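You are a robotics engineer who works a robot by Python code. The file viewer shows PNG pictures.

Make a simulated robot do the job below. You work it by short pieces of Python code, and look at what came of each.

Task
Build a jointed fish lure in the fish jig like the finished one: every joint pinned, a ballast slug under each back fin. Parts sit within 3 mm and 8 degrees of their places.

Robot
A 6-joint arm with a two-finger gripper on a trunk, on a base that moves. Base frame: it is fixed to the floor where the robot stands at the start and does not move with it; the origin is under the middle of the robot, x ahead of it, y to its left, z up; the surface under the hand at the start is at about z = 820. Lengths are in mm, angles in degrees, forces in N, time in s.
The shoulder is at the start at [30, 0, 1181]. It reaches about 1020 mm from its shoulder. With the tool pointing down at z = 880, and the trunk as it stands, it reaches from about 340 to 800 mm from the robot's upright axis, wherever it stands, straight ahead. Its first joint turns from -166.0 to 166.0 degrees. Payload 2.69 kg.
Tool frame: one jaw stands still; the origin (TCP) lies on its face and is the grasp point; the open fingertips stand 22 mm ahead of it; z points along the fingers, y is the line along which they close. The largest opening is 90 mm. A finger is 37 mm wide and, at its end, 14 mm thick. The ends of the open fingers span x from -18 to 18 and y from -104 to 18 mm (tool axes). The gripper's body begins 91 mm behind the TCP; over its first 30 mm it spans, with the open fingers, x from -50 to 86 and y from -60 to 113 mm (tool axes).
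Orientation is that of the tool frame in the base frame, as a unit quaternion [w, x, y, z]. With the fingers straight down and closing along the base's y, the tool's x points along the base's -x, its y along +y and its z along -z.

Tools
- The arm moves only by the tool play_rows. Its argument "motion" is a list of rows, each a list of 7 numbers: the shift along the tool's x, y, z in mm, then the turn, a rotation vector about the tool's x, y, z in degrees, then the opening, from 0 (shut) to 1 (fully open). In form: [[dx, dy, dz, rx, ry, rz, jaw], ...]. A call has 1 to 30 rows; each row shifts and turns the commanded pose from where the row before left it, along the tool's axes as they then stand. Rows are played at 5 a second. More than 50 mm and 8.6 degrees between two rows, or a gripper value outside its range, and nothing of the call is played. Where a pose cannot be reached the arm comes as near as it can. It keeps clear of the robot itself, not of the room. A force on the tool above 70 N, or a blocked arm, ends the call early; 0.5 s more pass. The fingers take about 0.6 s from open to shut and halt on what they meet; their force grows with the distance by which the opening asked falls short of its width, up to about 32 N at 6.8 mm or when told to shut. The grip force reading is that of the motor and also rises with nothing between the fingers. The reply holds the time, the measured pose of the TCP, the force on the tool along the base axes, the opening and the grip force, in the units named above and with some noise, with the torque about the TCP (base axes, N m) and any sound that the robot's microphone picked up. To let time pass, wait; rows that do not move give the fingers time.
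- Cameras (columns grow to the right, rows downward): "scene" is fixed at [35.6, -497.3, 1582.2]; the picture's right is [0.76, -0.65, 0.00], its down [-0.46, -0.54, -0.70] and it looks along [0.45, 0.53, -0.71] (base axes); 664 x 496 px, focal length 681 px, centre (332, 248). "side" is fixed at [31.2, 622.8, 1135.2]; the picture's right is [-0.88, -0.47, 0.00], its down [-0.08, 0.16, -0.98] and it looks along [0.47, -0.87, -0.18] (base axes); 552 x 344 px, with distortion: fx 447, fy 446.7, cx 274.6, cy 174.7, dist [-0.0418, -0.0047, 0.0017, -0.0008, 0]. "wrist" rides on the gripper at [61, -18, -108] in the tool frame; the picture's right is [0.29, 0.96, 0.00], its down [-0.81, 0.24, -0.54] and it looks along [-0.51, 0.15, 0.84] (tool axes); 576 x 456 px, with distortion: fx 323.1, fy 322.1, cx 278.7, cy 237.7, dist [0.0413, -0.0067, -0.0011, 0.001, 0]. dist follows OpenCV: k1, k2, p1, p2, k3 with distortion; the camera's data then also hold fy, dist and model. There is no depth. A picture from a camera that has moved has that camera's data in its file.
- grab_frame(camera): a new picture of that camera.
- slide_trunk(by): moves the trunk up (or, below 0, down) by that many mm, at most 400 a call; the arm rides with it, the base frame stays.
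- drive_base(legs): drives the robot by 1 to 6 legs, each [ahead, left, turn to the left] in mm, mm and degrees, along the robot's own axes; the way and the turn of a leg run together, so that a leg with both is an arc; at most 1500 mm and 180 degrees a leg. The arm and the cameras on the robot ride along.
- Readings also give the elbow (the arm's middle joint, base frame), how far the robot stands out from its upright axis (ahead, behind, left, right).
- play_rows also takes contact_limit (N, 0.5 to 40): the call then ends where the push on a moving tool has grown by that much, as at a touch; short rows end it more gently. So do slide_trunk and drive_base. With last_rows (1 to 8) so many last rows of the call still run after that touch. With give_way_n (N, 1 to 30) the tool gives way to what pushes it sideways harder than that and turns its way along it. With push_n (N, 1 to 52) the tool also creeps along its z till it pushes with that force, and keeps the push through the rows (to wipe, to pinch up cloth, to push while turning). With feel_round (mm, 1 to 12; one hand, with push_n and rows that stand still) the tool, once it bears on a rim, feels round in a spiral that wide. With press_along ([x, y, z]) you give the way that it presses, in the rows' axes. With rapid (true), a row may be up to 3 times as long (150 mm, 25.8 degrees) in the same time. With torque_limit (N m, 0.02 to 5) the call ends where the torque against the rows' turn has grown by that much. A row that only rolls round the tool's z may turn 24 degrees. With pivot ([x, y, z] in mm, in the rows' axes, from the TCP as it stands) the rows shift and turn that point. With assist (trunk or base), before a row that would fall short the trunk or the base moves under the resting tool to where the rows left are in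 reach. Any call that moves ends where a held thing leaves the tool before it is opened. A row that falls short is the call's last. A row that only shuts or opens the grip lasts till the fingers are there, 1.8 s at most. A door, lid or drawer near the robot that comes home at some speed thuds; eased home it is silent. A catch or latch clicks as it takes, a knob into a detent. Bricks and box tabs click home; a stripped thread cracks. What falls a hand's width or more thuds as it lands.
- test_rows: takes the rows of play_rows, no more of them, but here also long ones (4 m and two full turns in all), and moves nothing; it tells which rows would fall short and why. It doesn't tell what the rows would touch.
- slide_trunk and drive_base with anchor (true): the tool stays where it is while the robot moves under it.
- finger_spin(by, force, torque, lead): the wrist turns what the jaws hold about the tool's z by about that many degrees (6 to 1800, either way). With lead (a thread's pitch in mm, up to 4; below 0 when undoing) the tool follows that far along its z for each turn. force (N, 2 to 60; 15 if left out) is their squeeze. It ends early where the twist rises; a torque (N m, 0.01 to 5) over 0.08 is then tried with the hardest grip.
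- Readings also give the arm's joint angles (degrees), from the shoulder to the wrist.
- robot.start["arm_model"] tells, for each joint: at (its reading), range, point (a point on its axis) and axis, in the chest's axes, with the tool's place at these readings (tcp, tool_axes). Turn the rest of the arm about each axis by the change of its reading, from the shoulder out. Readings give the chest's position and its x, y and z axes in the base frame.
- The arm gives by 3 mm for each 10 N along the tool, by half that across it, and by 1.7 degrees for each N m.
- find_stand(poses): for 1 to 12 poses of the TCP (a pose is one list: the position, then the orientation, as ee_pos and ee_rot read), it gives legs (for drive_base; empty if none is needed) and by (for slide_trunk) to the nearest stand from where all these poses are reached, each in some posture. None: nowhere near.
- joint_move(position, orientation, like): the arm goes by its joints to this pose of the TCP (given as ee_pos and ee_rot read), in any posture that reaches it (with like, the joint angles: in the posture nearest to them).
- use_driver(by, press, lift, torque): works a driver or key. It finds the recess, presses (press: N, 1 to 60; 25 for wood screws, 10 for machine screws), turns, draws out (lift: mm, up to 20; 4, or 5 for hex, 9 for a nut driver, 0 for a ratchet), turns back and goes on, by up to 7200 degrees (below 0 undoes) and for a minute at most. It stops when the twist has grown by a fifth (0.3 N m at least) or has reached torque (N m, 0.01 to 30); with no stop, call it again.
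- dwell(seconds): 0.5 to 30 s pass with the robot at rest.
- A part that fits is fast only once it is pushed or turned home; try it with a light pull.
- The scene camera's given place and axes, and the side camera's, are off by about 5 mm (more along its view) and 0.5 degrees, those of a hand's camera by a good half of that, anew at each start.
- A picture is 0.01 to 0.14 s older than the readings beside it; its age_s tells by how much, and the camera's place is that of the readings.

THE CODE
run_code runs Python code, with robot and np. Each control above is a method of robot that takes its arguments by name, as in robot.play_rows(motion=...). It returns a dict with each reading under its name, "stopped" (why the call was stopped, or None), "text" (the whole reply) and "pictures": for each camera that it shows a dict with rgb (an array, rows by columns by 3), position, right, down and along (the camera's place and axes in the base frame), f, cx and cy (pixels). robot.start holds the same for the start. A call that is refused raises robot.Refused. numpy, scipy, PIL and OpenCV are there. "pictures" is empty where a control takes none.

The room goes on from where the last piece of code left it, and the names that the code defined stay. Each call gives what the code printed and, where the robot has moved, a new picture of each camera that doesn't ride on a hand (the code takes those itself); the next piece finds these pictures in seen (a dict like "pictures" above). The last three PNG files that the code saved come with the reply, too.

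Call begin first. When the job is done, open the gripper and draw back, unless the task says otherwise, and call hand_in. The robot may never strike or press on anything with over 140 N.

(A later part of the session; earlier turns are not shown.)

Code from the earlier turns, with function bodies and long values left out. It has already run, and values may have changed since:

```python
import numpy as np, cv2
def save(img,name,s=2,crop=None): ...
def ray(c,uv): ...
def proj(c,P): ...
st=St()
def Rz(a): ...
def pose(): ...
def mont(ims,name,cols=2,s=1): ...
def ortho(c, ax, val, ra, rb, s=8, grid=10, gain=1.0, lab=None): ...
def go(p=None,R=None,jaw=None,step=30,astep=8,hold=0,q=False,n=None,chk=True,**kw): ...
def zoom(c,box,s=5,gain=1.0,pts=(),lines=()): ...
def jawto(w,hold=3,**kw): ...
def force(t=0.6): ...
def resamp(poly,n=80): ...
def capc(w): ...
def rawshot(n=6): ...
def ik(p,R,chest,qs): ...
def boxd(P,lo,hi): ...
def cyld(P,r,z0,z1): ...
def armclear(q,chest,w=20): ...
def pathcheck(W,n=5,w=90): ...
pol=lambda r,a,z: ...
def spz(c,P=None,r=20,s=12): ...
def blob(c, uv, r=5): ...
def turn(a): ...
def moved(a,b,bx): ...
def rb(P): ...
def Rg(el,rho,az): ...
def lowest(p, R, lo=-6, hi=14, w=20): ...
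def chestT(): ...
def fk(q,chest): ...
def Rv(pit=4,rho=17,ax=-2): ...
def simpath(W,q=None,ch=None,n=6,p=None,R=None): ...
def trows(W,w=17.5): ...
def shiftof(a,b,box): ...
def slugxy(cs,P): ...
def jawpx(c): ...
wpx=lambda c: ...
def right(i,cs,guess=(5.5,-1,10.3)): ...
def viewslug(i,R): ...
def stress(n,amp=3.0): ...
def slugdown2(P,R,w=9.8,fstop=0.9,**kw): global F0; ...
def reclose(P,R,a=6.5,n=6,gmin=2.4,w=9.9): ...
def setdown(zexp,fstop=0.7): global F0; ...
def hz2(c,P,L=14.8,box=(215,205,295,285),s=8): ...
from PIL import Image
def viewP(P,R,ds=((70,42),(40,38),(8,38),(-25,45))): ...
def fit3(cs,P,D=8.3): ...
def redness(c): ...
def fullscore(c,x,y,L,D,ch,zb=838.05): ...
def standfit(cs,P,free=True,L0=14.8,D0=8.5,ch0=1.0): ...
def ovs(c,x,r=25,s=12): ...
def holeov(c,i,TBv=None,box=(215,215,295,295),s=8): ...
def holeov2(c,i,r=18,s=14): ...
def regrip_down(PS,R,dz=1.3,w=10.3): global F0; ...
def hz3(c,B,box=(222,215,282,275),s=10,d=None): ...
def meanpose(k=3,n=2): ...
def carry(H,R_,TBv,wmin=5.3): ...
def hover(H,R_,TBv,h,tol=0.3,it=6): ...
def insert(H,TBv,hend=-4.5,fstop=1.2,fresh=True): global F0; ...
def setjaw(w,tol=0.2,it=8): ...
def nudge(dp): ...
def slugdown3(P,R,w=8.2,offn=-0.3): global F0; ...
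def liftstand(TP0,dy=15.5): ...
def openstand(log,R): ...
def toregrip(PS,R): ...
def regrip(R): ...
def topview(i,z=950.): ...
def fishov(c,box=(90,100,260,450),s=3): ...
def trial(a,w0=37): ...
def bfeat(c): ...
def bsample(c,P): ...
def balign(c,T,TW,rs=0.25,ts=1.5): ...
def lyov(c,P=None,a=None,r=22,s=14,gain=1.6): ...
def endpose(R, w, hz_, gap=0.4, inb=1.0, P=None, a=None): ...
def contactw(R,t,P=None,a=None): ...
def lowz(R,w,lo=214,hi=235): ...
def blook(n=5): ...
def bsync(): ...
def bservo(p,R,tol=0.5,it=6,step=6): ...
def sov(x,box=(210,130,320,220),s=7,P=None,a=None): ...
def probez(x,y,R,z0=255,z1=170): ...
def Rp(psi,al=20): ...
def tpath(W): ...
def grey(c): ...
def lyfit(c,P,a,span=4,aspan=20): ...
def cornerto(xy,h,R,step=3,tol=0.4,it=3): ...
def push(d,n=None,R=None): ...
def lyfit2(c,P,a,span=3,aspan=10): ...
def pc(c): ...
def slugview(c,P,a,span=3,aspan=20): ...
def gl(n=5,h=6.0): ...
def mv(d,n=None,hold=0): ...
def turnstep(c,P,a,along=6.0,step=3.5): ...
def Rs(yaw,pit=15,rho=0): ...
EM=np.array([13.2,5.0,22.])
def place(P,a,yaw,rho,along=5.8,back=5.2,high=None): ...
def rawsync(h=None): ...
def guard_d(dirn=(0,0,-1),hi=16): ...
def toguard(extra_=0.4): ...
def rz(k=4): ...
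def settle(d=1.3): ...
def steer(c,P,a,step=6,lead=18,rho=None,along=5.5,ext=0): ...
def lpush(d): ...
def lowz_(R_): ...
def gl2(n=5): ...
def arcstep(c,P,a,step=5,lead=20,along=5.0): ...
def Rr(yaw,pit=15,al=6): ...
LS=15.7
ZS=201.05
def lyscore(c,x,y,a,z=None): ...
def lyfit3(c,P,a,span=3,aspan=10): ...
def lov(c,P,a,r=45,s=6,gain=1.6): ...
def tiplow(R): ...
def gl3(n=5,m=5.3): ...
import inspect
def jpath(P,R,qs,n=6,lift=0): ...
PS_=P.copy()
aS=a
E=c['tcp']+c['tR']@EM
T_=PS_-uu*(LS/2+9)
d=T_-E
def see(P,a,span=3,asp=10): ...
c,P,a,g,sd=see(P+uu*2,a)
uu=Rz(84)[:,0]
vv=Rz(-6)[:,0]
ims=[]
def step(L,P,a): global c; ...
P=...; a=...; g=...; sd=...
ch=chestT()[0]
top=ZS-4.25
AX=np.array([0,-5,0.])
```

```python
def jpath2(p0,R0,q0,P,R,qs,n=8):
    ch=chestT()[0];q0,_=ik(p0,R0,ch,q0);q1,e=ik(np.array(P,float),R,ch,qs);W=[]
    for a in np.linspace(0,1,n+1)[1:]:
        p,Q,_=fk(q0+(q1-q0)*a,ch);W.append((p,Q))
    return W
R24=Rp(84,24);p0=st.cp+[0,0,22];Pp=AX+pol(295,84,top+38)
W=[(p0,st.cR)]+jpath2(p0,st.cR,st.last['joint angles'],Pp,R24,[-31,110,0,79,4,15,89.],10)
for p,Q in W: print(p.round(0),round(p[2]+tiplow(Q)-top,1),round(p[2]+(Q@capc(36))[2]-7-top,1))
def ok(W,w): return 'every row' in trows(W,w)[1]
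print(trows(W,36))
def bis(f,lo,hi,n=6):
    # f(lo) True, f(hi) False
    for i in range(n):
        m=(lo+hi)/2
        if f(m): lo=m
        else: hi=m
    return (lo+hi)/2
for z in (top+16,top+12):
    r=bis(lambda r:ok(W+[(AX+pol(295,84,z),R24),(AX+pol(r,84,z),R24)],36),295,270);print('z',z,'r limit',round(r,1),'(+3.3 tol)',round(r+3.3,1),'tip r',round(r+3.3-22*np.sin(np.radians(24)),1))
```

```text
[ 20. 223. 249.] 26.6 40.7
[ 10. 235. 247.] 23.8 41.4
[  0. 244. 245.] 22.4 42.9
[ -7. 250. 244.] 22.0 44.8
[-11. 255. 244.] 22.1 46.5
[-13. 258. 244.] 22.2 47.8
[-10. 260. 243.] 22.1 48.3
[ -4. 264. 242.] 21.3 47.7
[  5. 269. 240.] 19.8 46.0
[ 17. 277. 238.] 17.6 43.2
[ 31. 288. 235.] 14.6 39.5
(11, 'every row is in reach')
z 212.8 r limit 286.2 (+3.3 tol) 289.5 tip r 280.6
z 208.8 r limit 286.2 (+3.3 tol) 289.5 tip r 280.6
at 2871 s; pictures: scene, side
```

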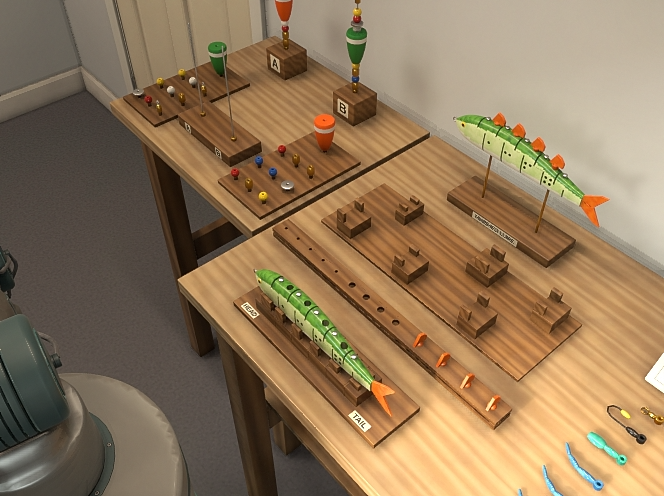

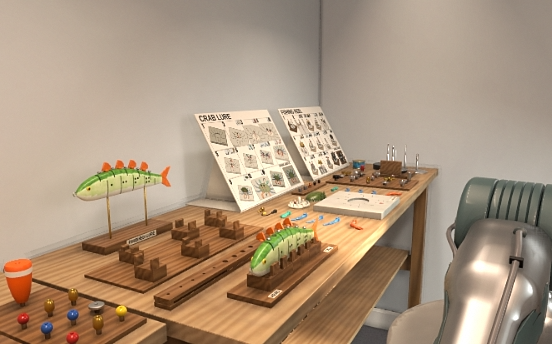

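```python
go(st.cp+[0,0,20]-uu*15,step=4,q=True,contact_limit=3,chk=False);force(0.6)
cA=rawshot(8);P,a,s=lyfit3(cA,np.array([25.3,241.4,ZS]),85,3,10);print(P,a,s)
im=ortho(cA,'z',top,(300,-120),(-230,260),2.2,grid=20,gain=1.8);Image.fromarray(im).save('res_b1.png');save(cA['rgb'],'res_b2.png',2)
```

```text
[ 25.71 241.07 201.05] 86.77888041389171 0.19740787148475647
at 2873 s; pictures: scene, side, res_b1.png, res_b2.png
```

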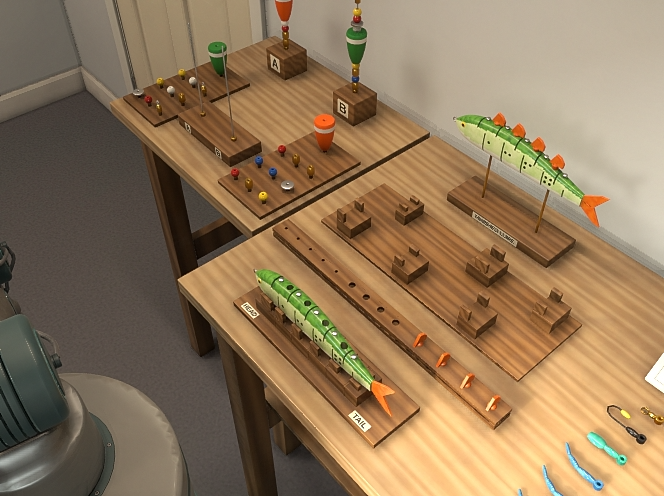

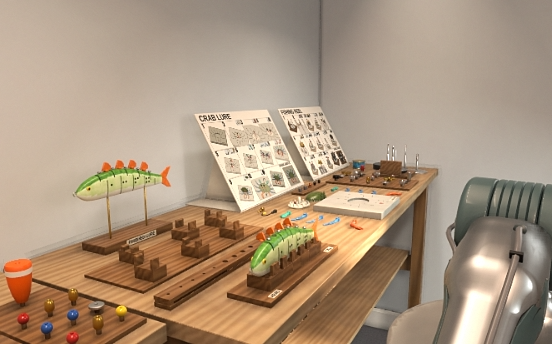

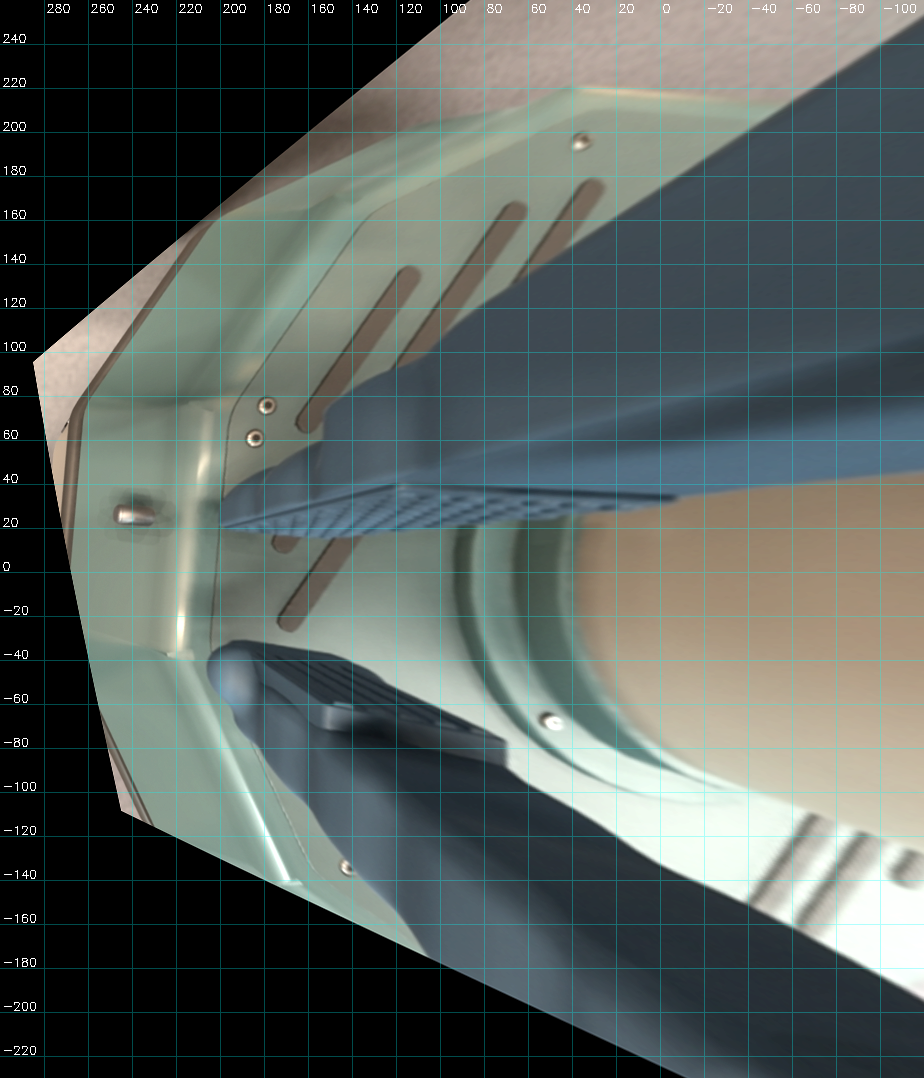

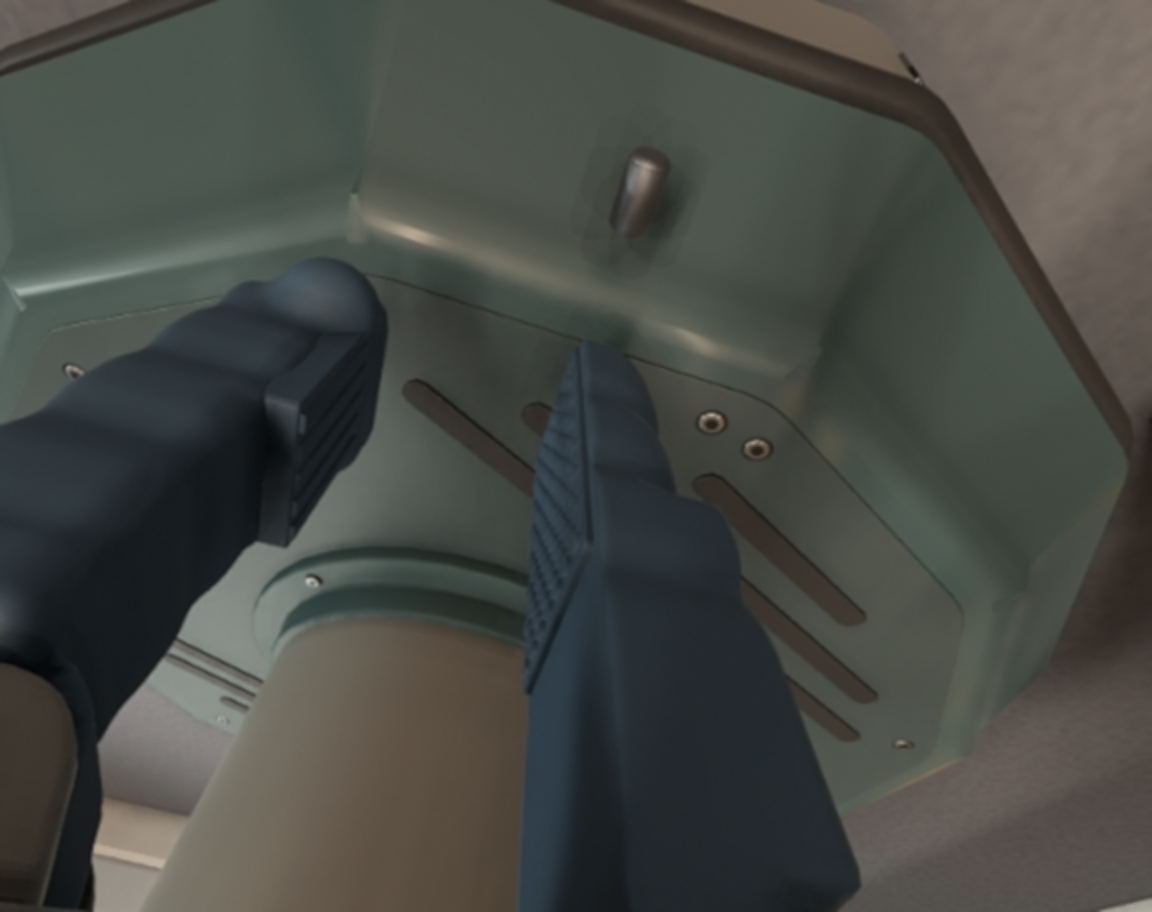

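```python
AX=np.array([2.8,0.3,0]);rr=lambda P:np.hypot(P[0]-AX[0],P[1]-AX[1])
uu=Rz(85)[:,0];vv=Rz(-5)[:,0]
E=cA['tcp']+cA['tR']@EM;d=P-uu*(LS/2+7)-E;d[2]=0;print(d)
go(st.cp+d,step=3,q=True,contact_limit=3);go(st.cp+[0,0,-10],step=2,q=True,contact_limit=3)
print('guard',toguard());force(0.5);st.cp=pose()[0]
c,P,a,g,sd=see(P,85);ims=[lov(c,P,a,45,4,1.8)]
P,a,g,sd=step(g-2+5,P-uu*(g-2)*0.8,85);print('edge dist',round(270-rr(P),1))
for k in range(4):
    L=min(6,270-rr(P)-9)
    if L<1: break
    P,a,g,sd=step(L,P,85);print('edge dist',round(270-rr(P),1))
mont(ims,'res_b3.png',3)
```

```text
[ 0.9  11.92  0.  ]
guard 10.075
slug [ 25.8 241.1] a 87.4 r 247.5 s 0.17 | gap 6.7 side 0.9 dz 1.0 q [150.  11.  27.]
slug [ 25.8 245.6] a 85.4 r 252.0 s 0.16 | gap 2.2 side 0.4 dz -0.2 q [146.  10.  31.]
edge dist 23.6
slug [ 26.5 249.7] a 84.8 r 256.0 s 0.16 | gap 2.0 side 0.1 dz 0.2 q [144.  10.  33.]
edge dist 19.5
slug [ 28.  257.2] a 86.8 r 263.7 s 0.17 | gap 2.5 side 0.3 dz 0.1 q [141.   9.  36.]
edge dist 11.8
slug [ 27.7 258.7] a 86.9 r 265.2 s 0.17 | gap 2.0 side 0.6 dz 1.4 q [139.   9.  38.]
edge dist 10.4
slug [ 28.8 260.6] a 85.7 r 267.1 s 0.17 | gap 2.3 side 0.2 dz 1.0 q [138.   8.  39.]
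edge dist 8.4
at 2893 s; pictures: scene, side, res_b3.png
```

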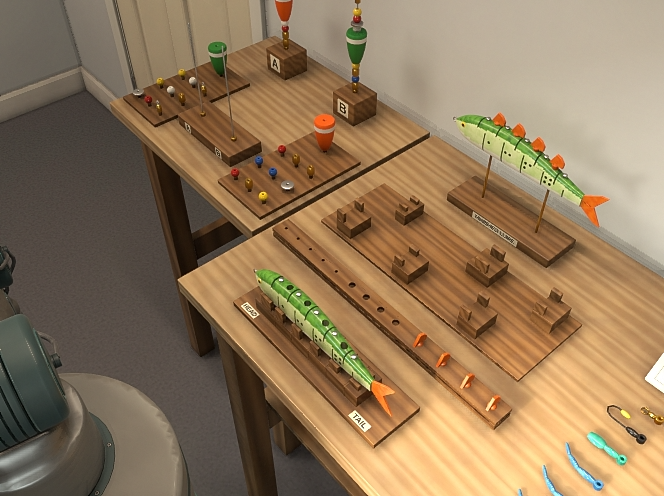

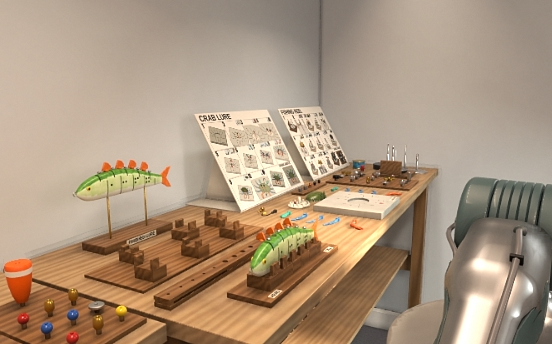

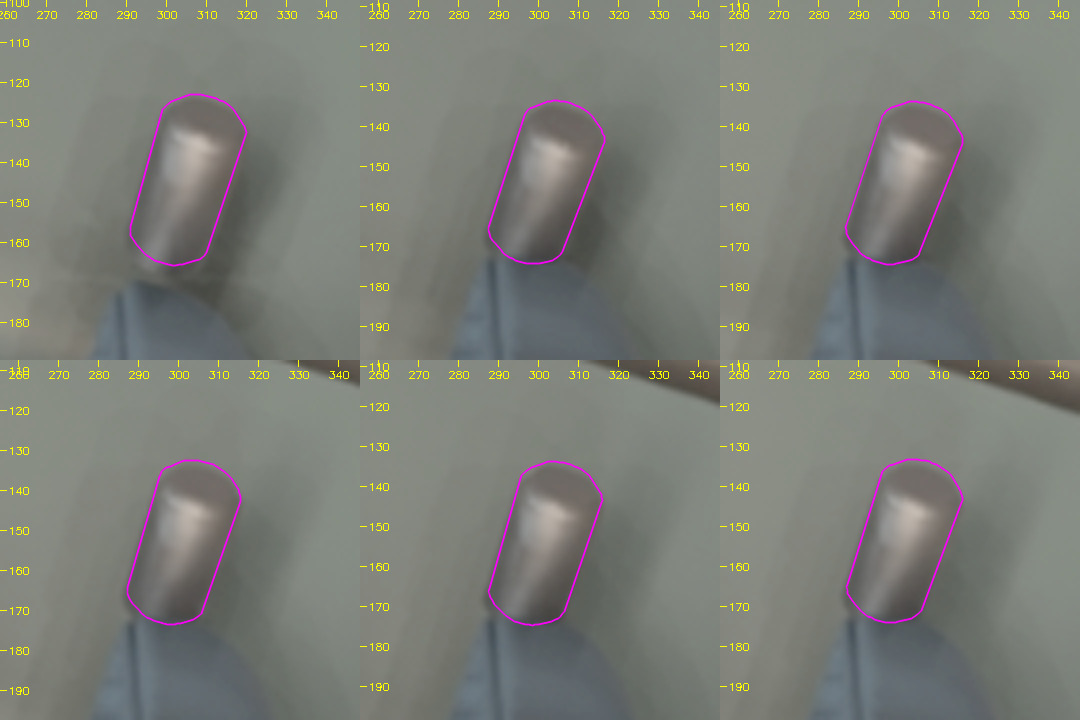

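```python
mv([0,0,0.5]);mv(-uu*5);go(st.cp+[0,0,26],step=4,q=True,contact_limit=3,chk=False);force(0.6);st.cp=pose()[0]
PSL=P.copy();psi=np.degrees(np.arctan2(P[1]-AX[1],P[0]-AX[0]));print(psi)
R24=Rp(85,24);uu=Rz(85)[:,0];vv=Rz(-5)[:,0]
Pp=np.r_[(PSL+uu*(8.4+19))[:2],top+42]
W=jpath2(st.cp,st.cR,st.last['joint angles'],Pp,R24,[-31,110,0,79,4,15,89.],16)
print([round(p[2]+tiplow(Q)-top,1) for p,Q in W]);simpath(W[::3],n=3);t=trows(W,36);print(t)
if 'every row' in t[1]:
    for p,Q in W: go(p,Q,step=6,astep=2.5,q=True,contact_limit=5)
    force(0.6);print(st.last['joint angles'],st.last['ee_pos'],st.cp)
    c=rawshot(8);P,a,s=lyfit3(c,PSL,85,4,10);print(P,a,s)
    save(c['rgb'],'res_b4.png',2);Image.fromarray(lov(c,P,a,45,8,1.8)).save('res_b5.png')
```

```text
84.29977828800274
[np.float64(30.6), np.float64(29.1), np.float64(28.1), np.float64(27.4), np.float64(27.0), np.float64(26.8), np.float64(26.6), np.float64(26.5), np.float64(26.3), np.float64(25.9), np.float64(25.3), np.float64(24.5), np.float64(23.4), np.float64(22.1), np.float64(20.5), np.float64(18.6)]
   [ 17. 246. 253.] [-27. 103.   0.  99. 136.  10.  36.] e 0.0 min q5 10 dq 5 {}
   [  2. 260. 250.] [-28. 104.   0.  96. 109.  11.  46.] e 0.0 min q5 10 dq 9 {}
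   [ -7. 266. 249.] [-29. 104.   0.  93.  83.  12.  57.] e 0.0 min q5 11 dq 9 {}
   [ -5. 269. 247.] [-30. 104.   0.  90.  56.  13.  68.] e 0.0 min q5 12 dq 10 {}
   [  9. 274. 244.] [-30. 105.   0.  87.  29.  14.  78.] e 0.0 min q5 13 dq 10 {}
   [ 31. 288. 239.] [-31. 105.   0.  84.   2.  15.  89.] e 0.0 min q5 14 dq 10 {}
(16, 'every row is in reach')
[-31.2, 104.5, 0.0, 85.3, 2.0, 14.1, 89.3] [31.5, 286.6, 239.7] [ 31.17 287.86 238.8 ]
[ 30.14 260.9  201.05] 85.07587355840599 0.18527893722057343
at 2917 s; pictures: scene, side, res_b4.png, res_b5.png
```

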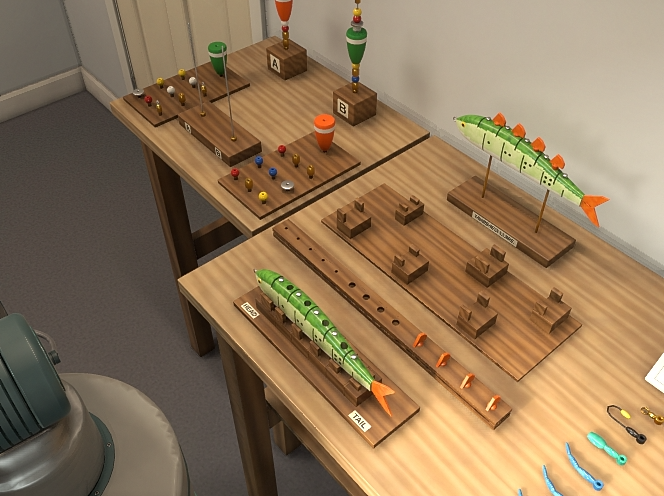

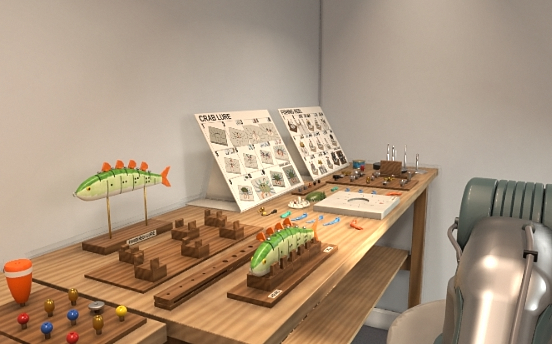

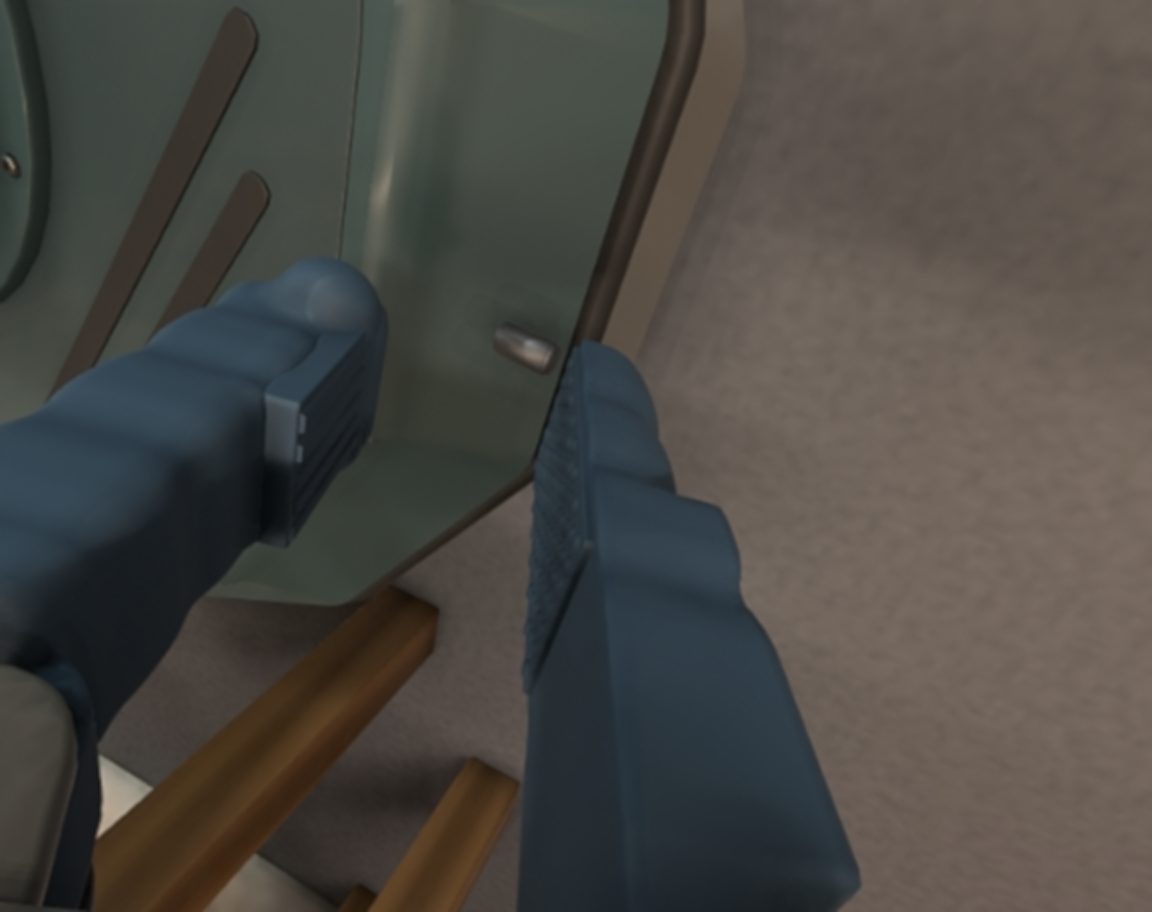

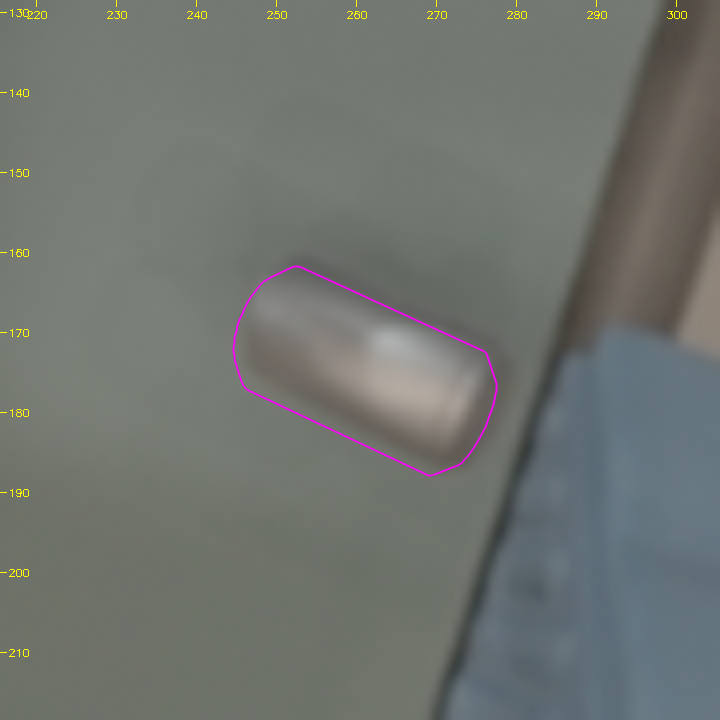

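```python
PSL=P.copy()
def rel(c):
    # tcp in rim coordinates: radial from the nominal edge, lateral from the slug line, height over the top
    t=c['tcp'];return np.array([rr(t)-270,(t-PSL)@vv,t[2]-top])
print(rel(c))
d=rel(c);go(st.cp+uu*(18-d[0])-vv*d[1],step=2,q=True,contact_limit=3)
go(st.cp+[0,0,-(d[2]-16)],step=2,q=True,contact_limit=3);force(0.5)
c=rawshot(8);P,a,s=lyfit3(c,PSL,85,3,10);print(rel(c),P,a,s)
print('guard down',guard_d(),'guard in',guard_d(-uu))
Image.fromarray(lov(c,P,a,70,6,1.8)).save('res_b6.png')
```

```text
[16.95  0.55 42.47]
[18.15 -0.85 16.27] [ 29.49 261.82 201.05] 86.89345749973519 0.1791856288909912
guard down 11.575 guard in 5.075
at 2921 s; pictures: scene, side, res_b6.png
```

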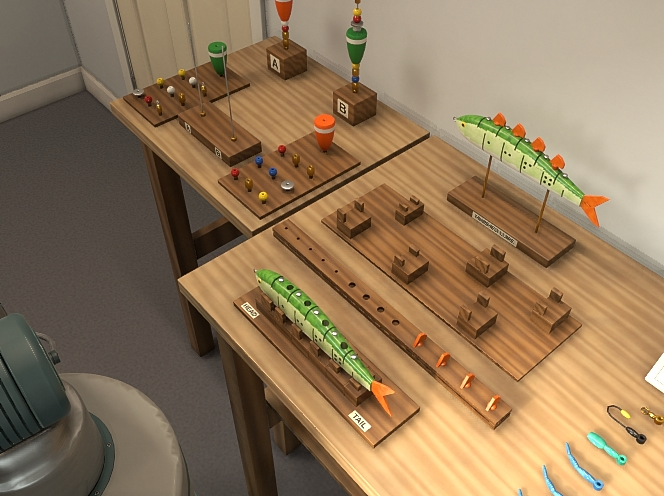

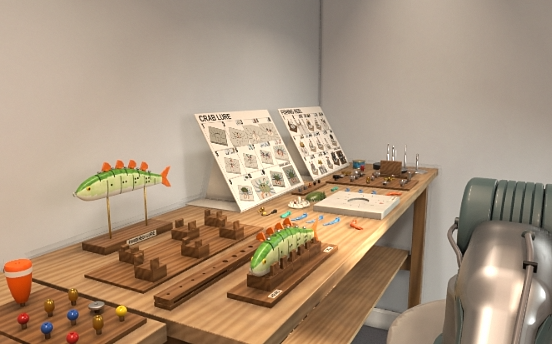

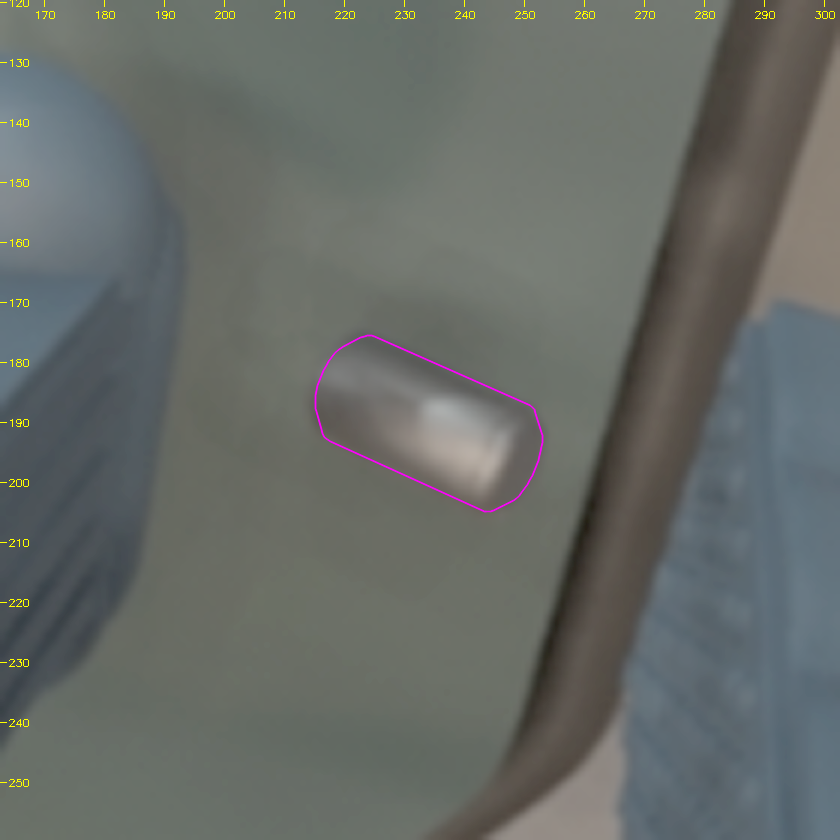

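```python
def rimview(P,a,show=True):
    c=rawshot(8);P,a,s=lyfit3(c,P,a,2,10);w=np.mean([st.last['gripper_width']]+[robot.dwell(seconds=0.5)['gripper_width'] for j in range(2)])
    d=rel(c);B=c['tcp']+c['tR']@capc(w);u=Rz(a)[:,0];tail=P-u*LS/2;bx=(B-tail)@uu;bz=B[2]-top
    # distance of the bar from the tail's upper chamfer
    seg=np.linspace([0,7.3],[1.2,8.5],7);gap=np.hypot(seg[:,0]-bx,seg[:,1]-bz).min()-7
    Pt=c['tR'].T@(P-c['tcp'])
    print('tcp',d.round(1),'w',round(w,1),'| slug r-edge',round(rr(P)-270,1),'a',round(a,1),'s',round(s,2),'tool',Pt.round(1),'| bar h',round(bz,1),'gap',round(gap,1))
    return c,P,a,w,gap
d=rel(c);go(st.cp+[0,0,-(d[2]-8.2)]-vv*d[1]*0.5,step=1.5,q=True,contact_limit=3);mv(-uu*5.5,hold=1);force(0.5)
ims=[];c,P,a,w,gap=rimview(P,a);ims.append(lov(c,P,a,55,5,1.8))
jawto(30,q=True);c,P,a,w,gap=rimview(P,a);ims.append(lov(c,P,a,55,5,1.8))
print('guard down',guard_d(),'guard in',guard_d(-uu))
mont(ims,'res_b7.png',2)
```

```text
tcp [11.9  1.1  9.6] w 35.6 | slug r-edge -8.7 a 79.5 s 0.16 tool [  1.  -16.6  13.3] | bar h 18.0 gap 10.9
tcp [12.3  0.9  9.5] w 30.0 | slug r-edge -7.5 a 85.8 s 0.16 tool [  1.2 -15.9  12.9] | bar h 15.7 gap 6.0
guard down 1.5750000000000002 guard in -0.17499999999999982
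at 2928 s; pictures: scene, side, res_b7.png
```

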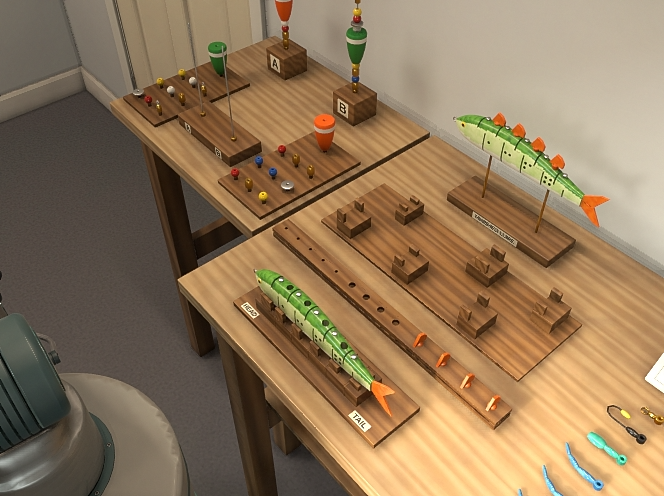

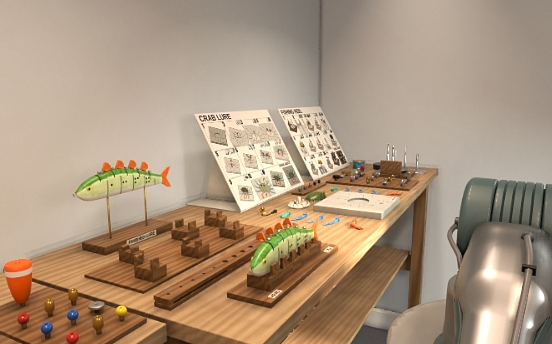

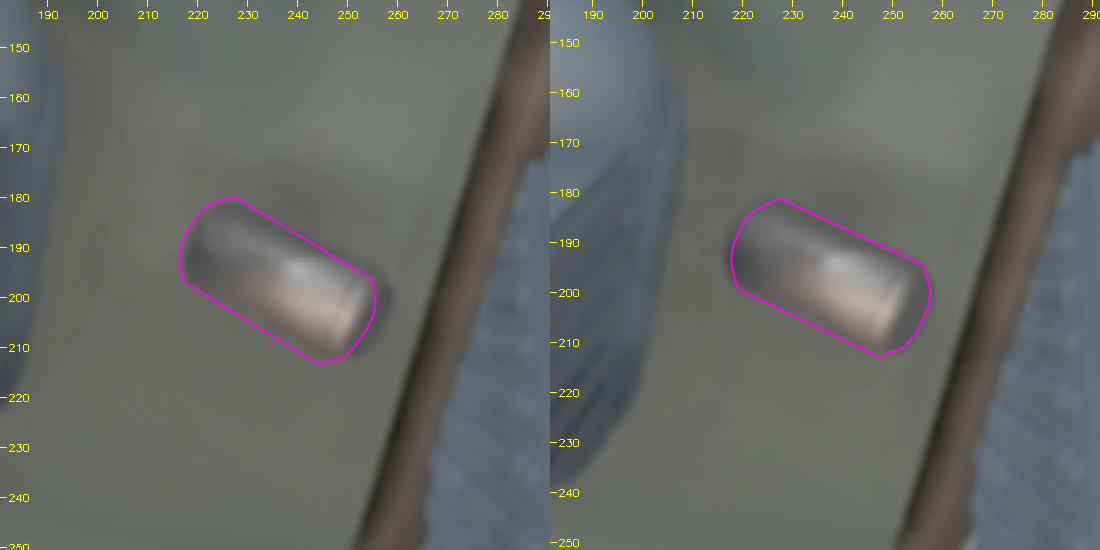

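```python
ims=[]
jawto(26.5,q=True);mv(uu*0.4);settle(2.5);force(0.5);c,P,a,w,gap=rimview(P,85);ims.append(lov(c,P,a,55,5,1.8))
print('guard down',guard_d(),'guard in',guard_d(-uu))
mv([0,0,0.2]);mv(uu*min(gap+2.5,4.5),hold=1);print(st.last['contact_force']);c,P,a,w,gap=rimview(P+uu*1.5,85);ims.append(lov(c,P,a,55,5,1.8))
mont(ims,'res_b8.png',2)
```

```text
tcp [12.7 -0.5  8.1] w 26.4 | slug r-edge -6.9 a 85.9 s 0.14 tool [  0.5 -16.3  11.6] | bar h 13.5 gap 2.0
guard down -0.17499999999999982 guard in 0.3250000000000002
[-0.6, -0.8, 0.7]
tcp [17.8 -0.   8.7] w 26.9 | slug r-edge -3.6 a 85.1 s 0.16 tool [  0.4 -17.7  12.9] | bar h 14.3 gap 1.6
at 2935 s; pictures: scene, side, res_b8.png
```

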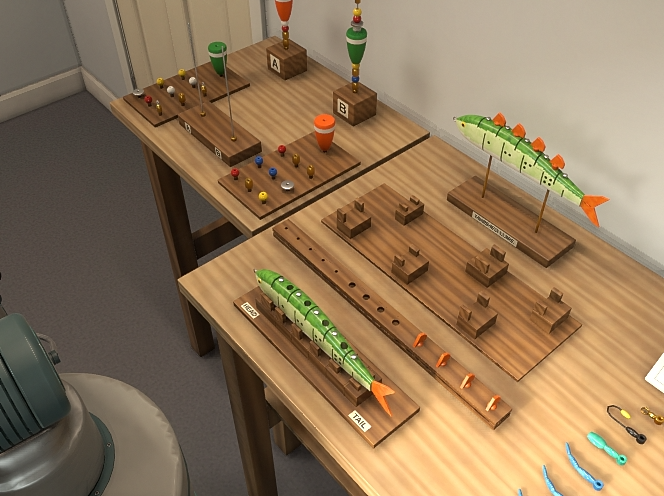

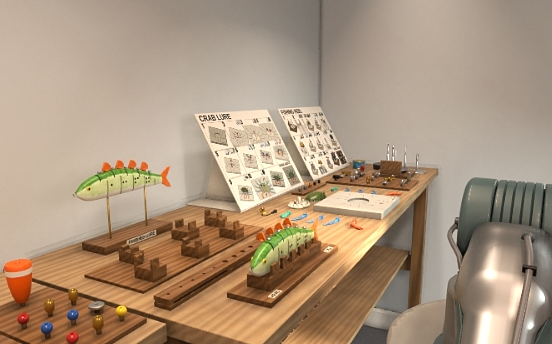

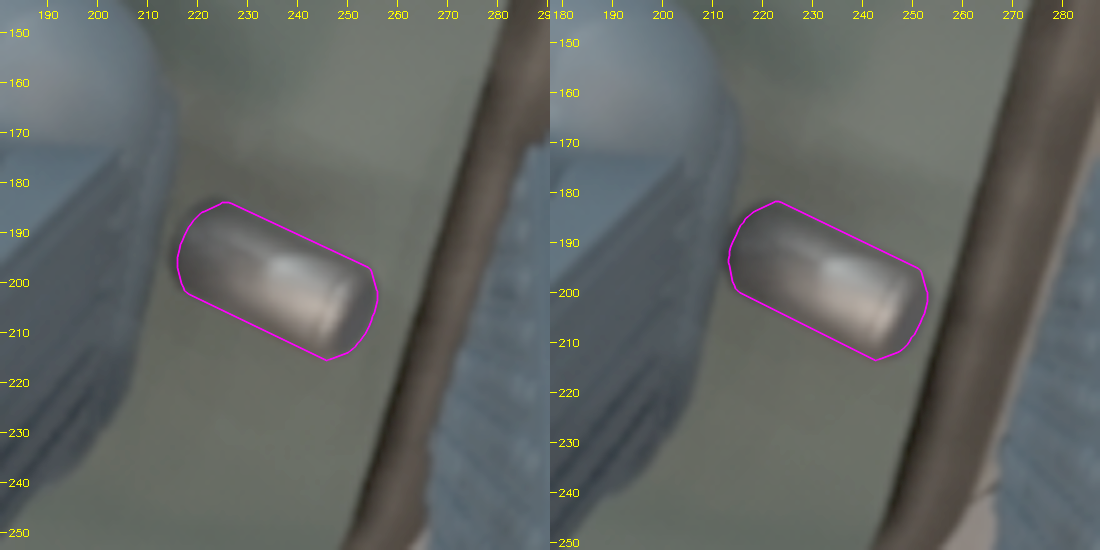

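```python
ims=[]
mv([0,0,0.7]);mv(-uu*5.8,hold=1);jawto(22.3,q=True);mv(uu*0.2);settle(1.5);force(0.5);c,P,a,w,gap=rimview(P,85);ims.append(lov(c,P,a,55,5,1.8))
print('guard down',guard_d(),'guard in',guard_d(-uu))
mv([0,0,0.15]);mv(uu*2.0,n=4,hold=1);c,P,a,w,gap=rimview(P+uu*1.0,85);ims.append(lov(c,P,a,55,5,1.8))
mont(ims,'res_b9.png',2)
```

```text
tcp [12.8 -0.4  8.9] w 22.4 | slug r-edge -2.0 a 87.3 s 0.18 tool [  1.  -11.6  10.3] | bar h 13.3 gap 2.5
guard down -0.17499999999999982 guard in -0.17499999999999982
tcp [13.6  0.6  8.2] w 22.4 | slug r-edge -0.9 a 85.7 s 0.17 tool [  2.6 -11.6   9.5] | bar h 12.6 gap 2.3
at 2957 s; pictures: scene, side, res_b9.png
```

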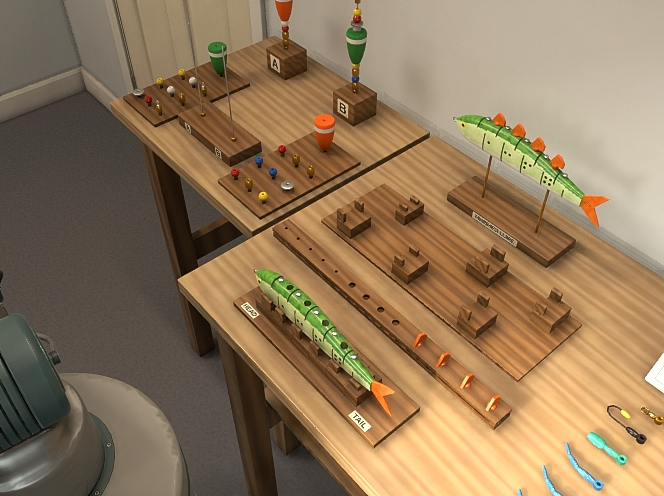

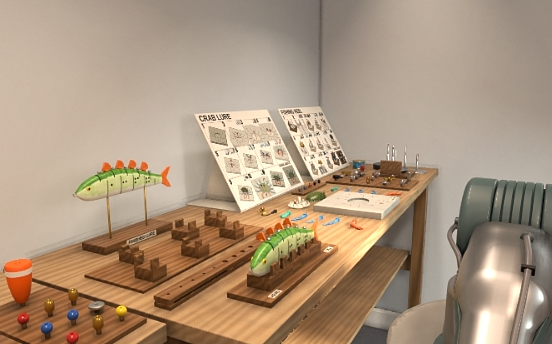

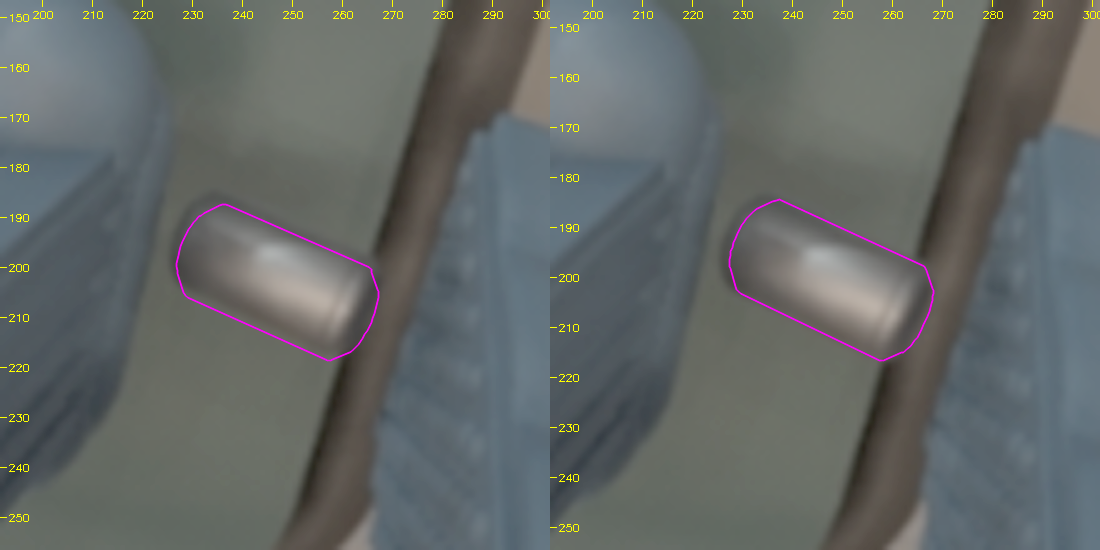

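```python
BX=(190,150,300,255)
ims=[zoom(c,BX,5,1.8)]
mv(uu*1.5,n=3,hold=2);c,P,a,w,gap=rimview(P,85);ims.append(zoom(c,BX,5,1.8))
mont(ims,'res_c1.png',2)
```

```text
tcp [16.1  0.   7.6] w 22.4 | slug r-edge -0.6 a 99.9 s 0.09 tool [  0.2 -13.9   9.8] | bar h 12.0 gap 0.4
at 2959 s; pictures: scene, side, res_c1.png
```

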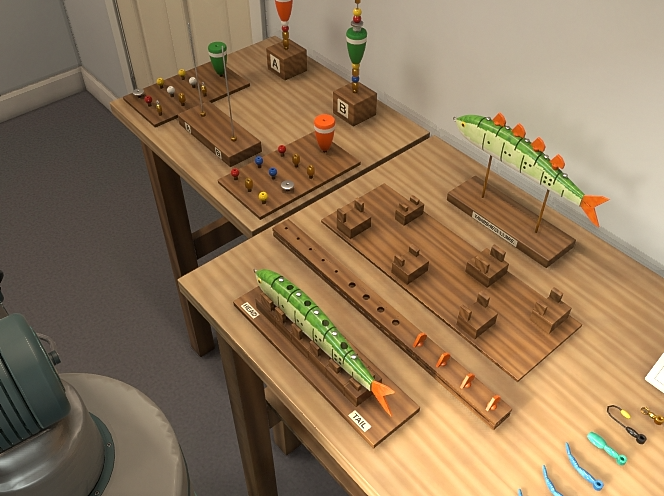

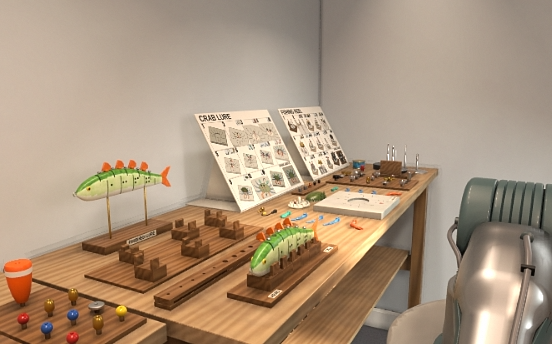

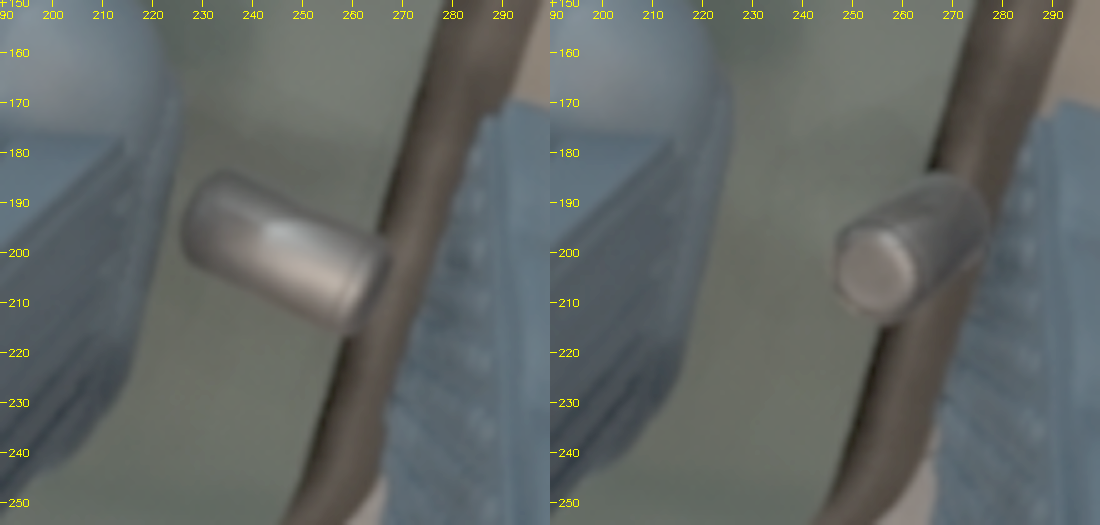

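```python
cT=rawshot(14);print(rel(cT),st.last['contact_force'])
def tproj(c,Pt): return proj(c,c['tcp']+np.atleast_2d(Pt)@c['tR'].T)
def tray(c,uv,x):
    o,v=ray(c,uv);o=c['tR'].T@(o-c['tcp']);v=c['tR'].T@v;return o+v*(x-o[0])/v[0]
for x in (-2,0,1.5,3,5):
    A=tray(cT,(255.3,203.5),x);B=tray(cT,(269,192.5),x);print(x,A.round(1),B.round(1),round(np.linalg.norm(A-B),1),'pitch in tool',round(np.degrees(np.arctan2(B[2]-A[2],B[1]-A[1])),1))
Image.fromarray(zoom(cT,(235,165,300,230),14,2.0)).save('res_c2.png')
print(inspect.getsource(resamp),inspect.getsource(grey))
```

```text
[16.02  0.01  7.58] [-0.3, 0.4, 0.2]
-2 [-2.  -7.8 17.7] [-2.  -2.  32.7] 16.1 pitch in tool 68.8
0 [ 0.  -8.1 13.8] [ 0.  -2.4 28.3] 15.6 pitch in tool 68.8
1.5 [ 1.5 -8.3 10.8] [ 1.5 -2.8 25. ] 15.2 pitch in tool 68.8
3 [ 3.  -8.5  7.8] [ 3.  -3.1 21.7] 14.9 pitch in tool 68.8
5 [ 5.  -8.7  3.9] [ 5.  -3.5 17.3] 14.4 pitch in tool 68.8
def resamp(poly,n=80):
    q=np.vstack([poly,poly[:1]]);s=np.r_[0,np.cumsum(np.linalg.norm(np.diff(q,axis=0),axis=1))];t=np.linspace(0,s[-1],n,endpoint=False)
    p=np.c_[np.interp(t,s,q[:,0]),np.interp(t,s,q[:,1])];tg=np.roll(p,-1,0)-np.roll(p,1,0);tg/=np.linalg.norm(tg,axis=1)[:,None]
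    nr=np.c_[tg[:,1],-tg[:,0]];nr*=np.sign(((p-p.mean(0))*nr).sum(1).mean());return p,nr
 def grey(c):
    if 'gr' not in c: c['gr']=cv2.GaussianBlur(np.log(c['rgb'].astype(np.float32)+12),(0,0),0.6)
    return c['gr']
at 2959 s; pictures: res_c2.png
```

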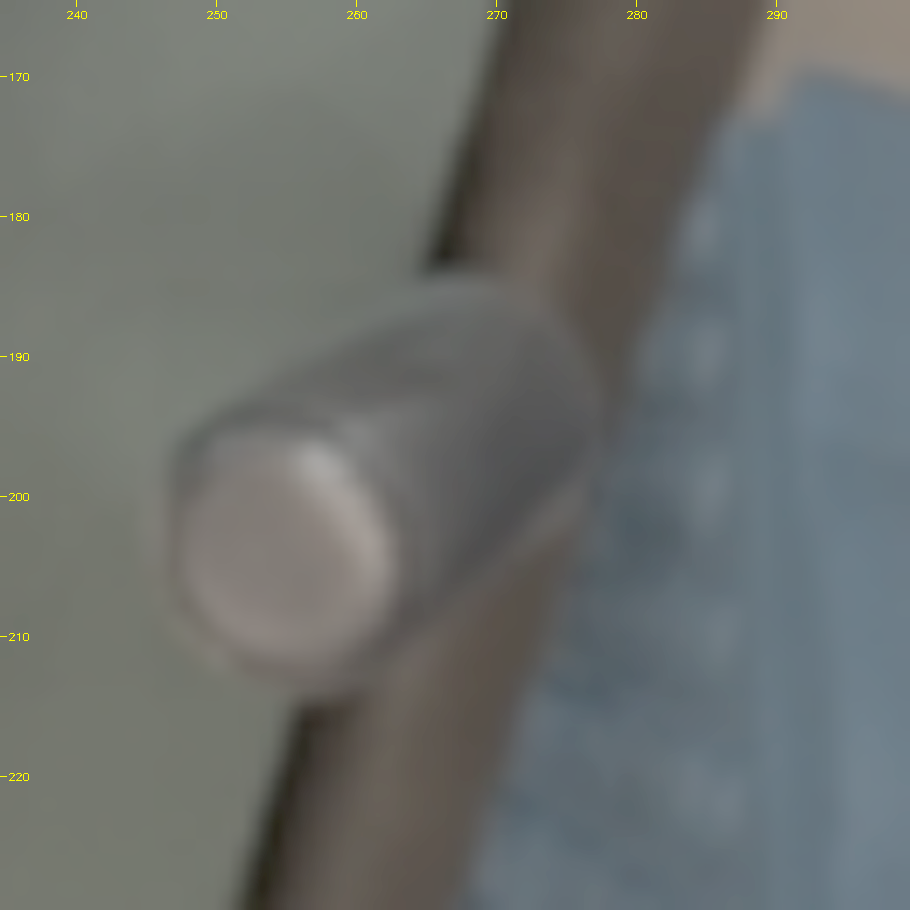

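```python
F0=np.mean([force(1.0) for k in range(2)],0);print('F0',F0.round(2))
def Fn(t=0.8):
    f=force(t)-F0;return np.array([f@uu,f@vv,f[2]])
BX=(225,160,300,235);ims=[zoom(cT,BX,6,2.0)]
def nd(d,n=2): go(st.cp+d,n=n,hold=0,q=True,contact_limit=6,chk=False)
for k in range(5):
    nd(-uu*0.5);f=Fn();c=rawshot(4);print(k,f.round(1),rel(c).round(1));ims.append(zoom(c,BX,6,2.0))
    if f[0]>2.2: break
mont(ims,'res_c3.png',3)
```

```text
F0 [-0.05  0.47 -0.31]
0 [ 0.1 -0.2 -0.1] [16.  -0.1  7.6]
1 [ 1.  -0.1 -0.1] [16.2  0.4  8.9]
2 [ 1.9  0.3 -0.5] [16.1  0.4  8.9]
3 [ 1.9 -0.1 -0.4] [15.8  0.5  8.8]
4 [ 2.1  0.2 -0.4] [15.8  0.5  8.8]
at 2968 s; pictures: scene, side, res_c3.png
```

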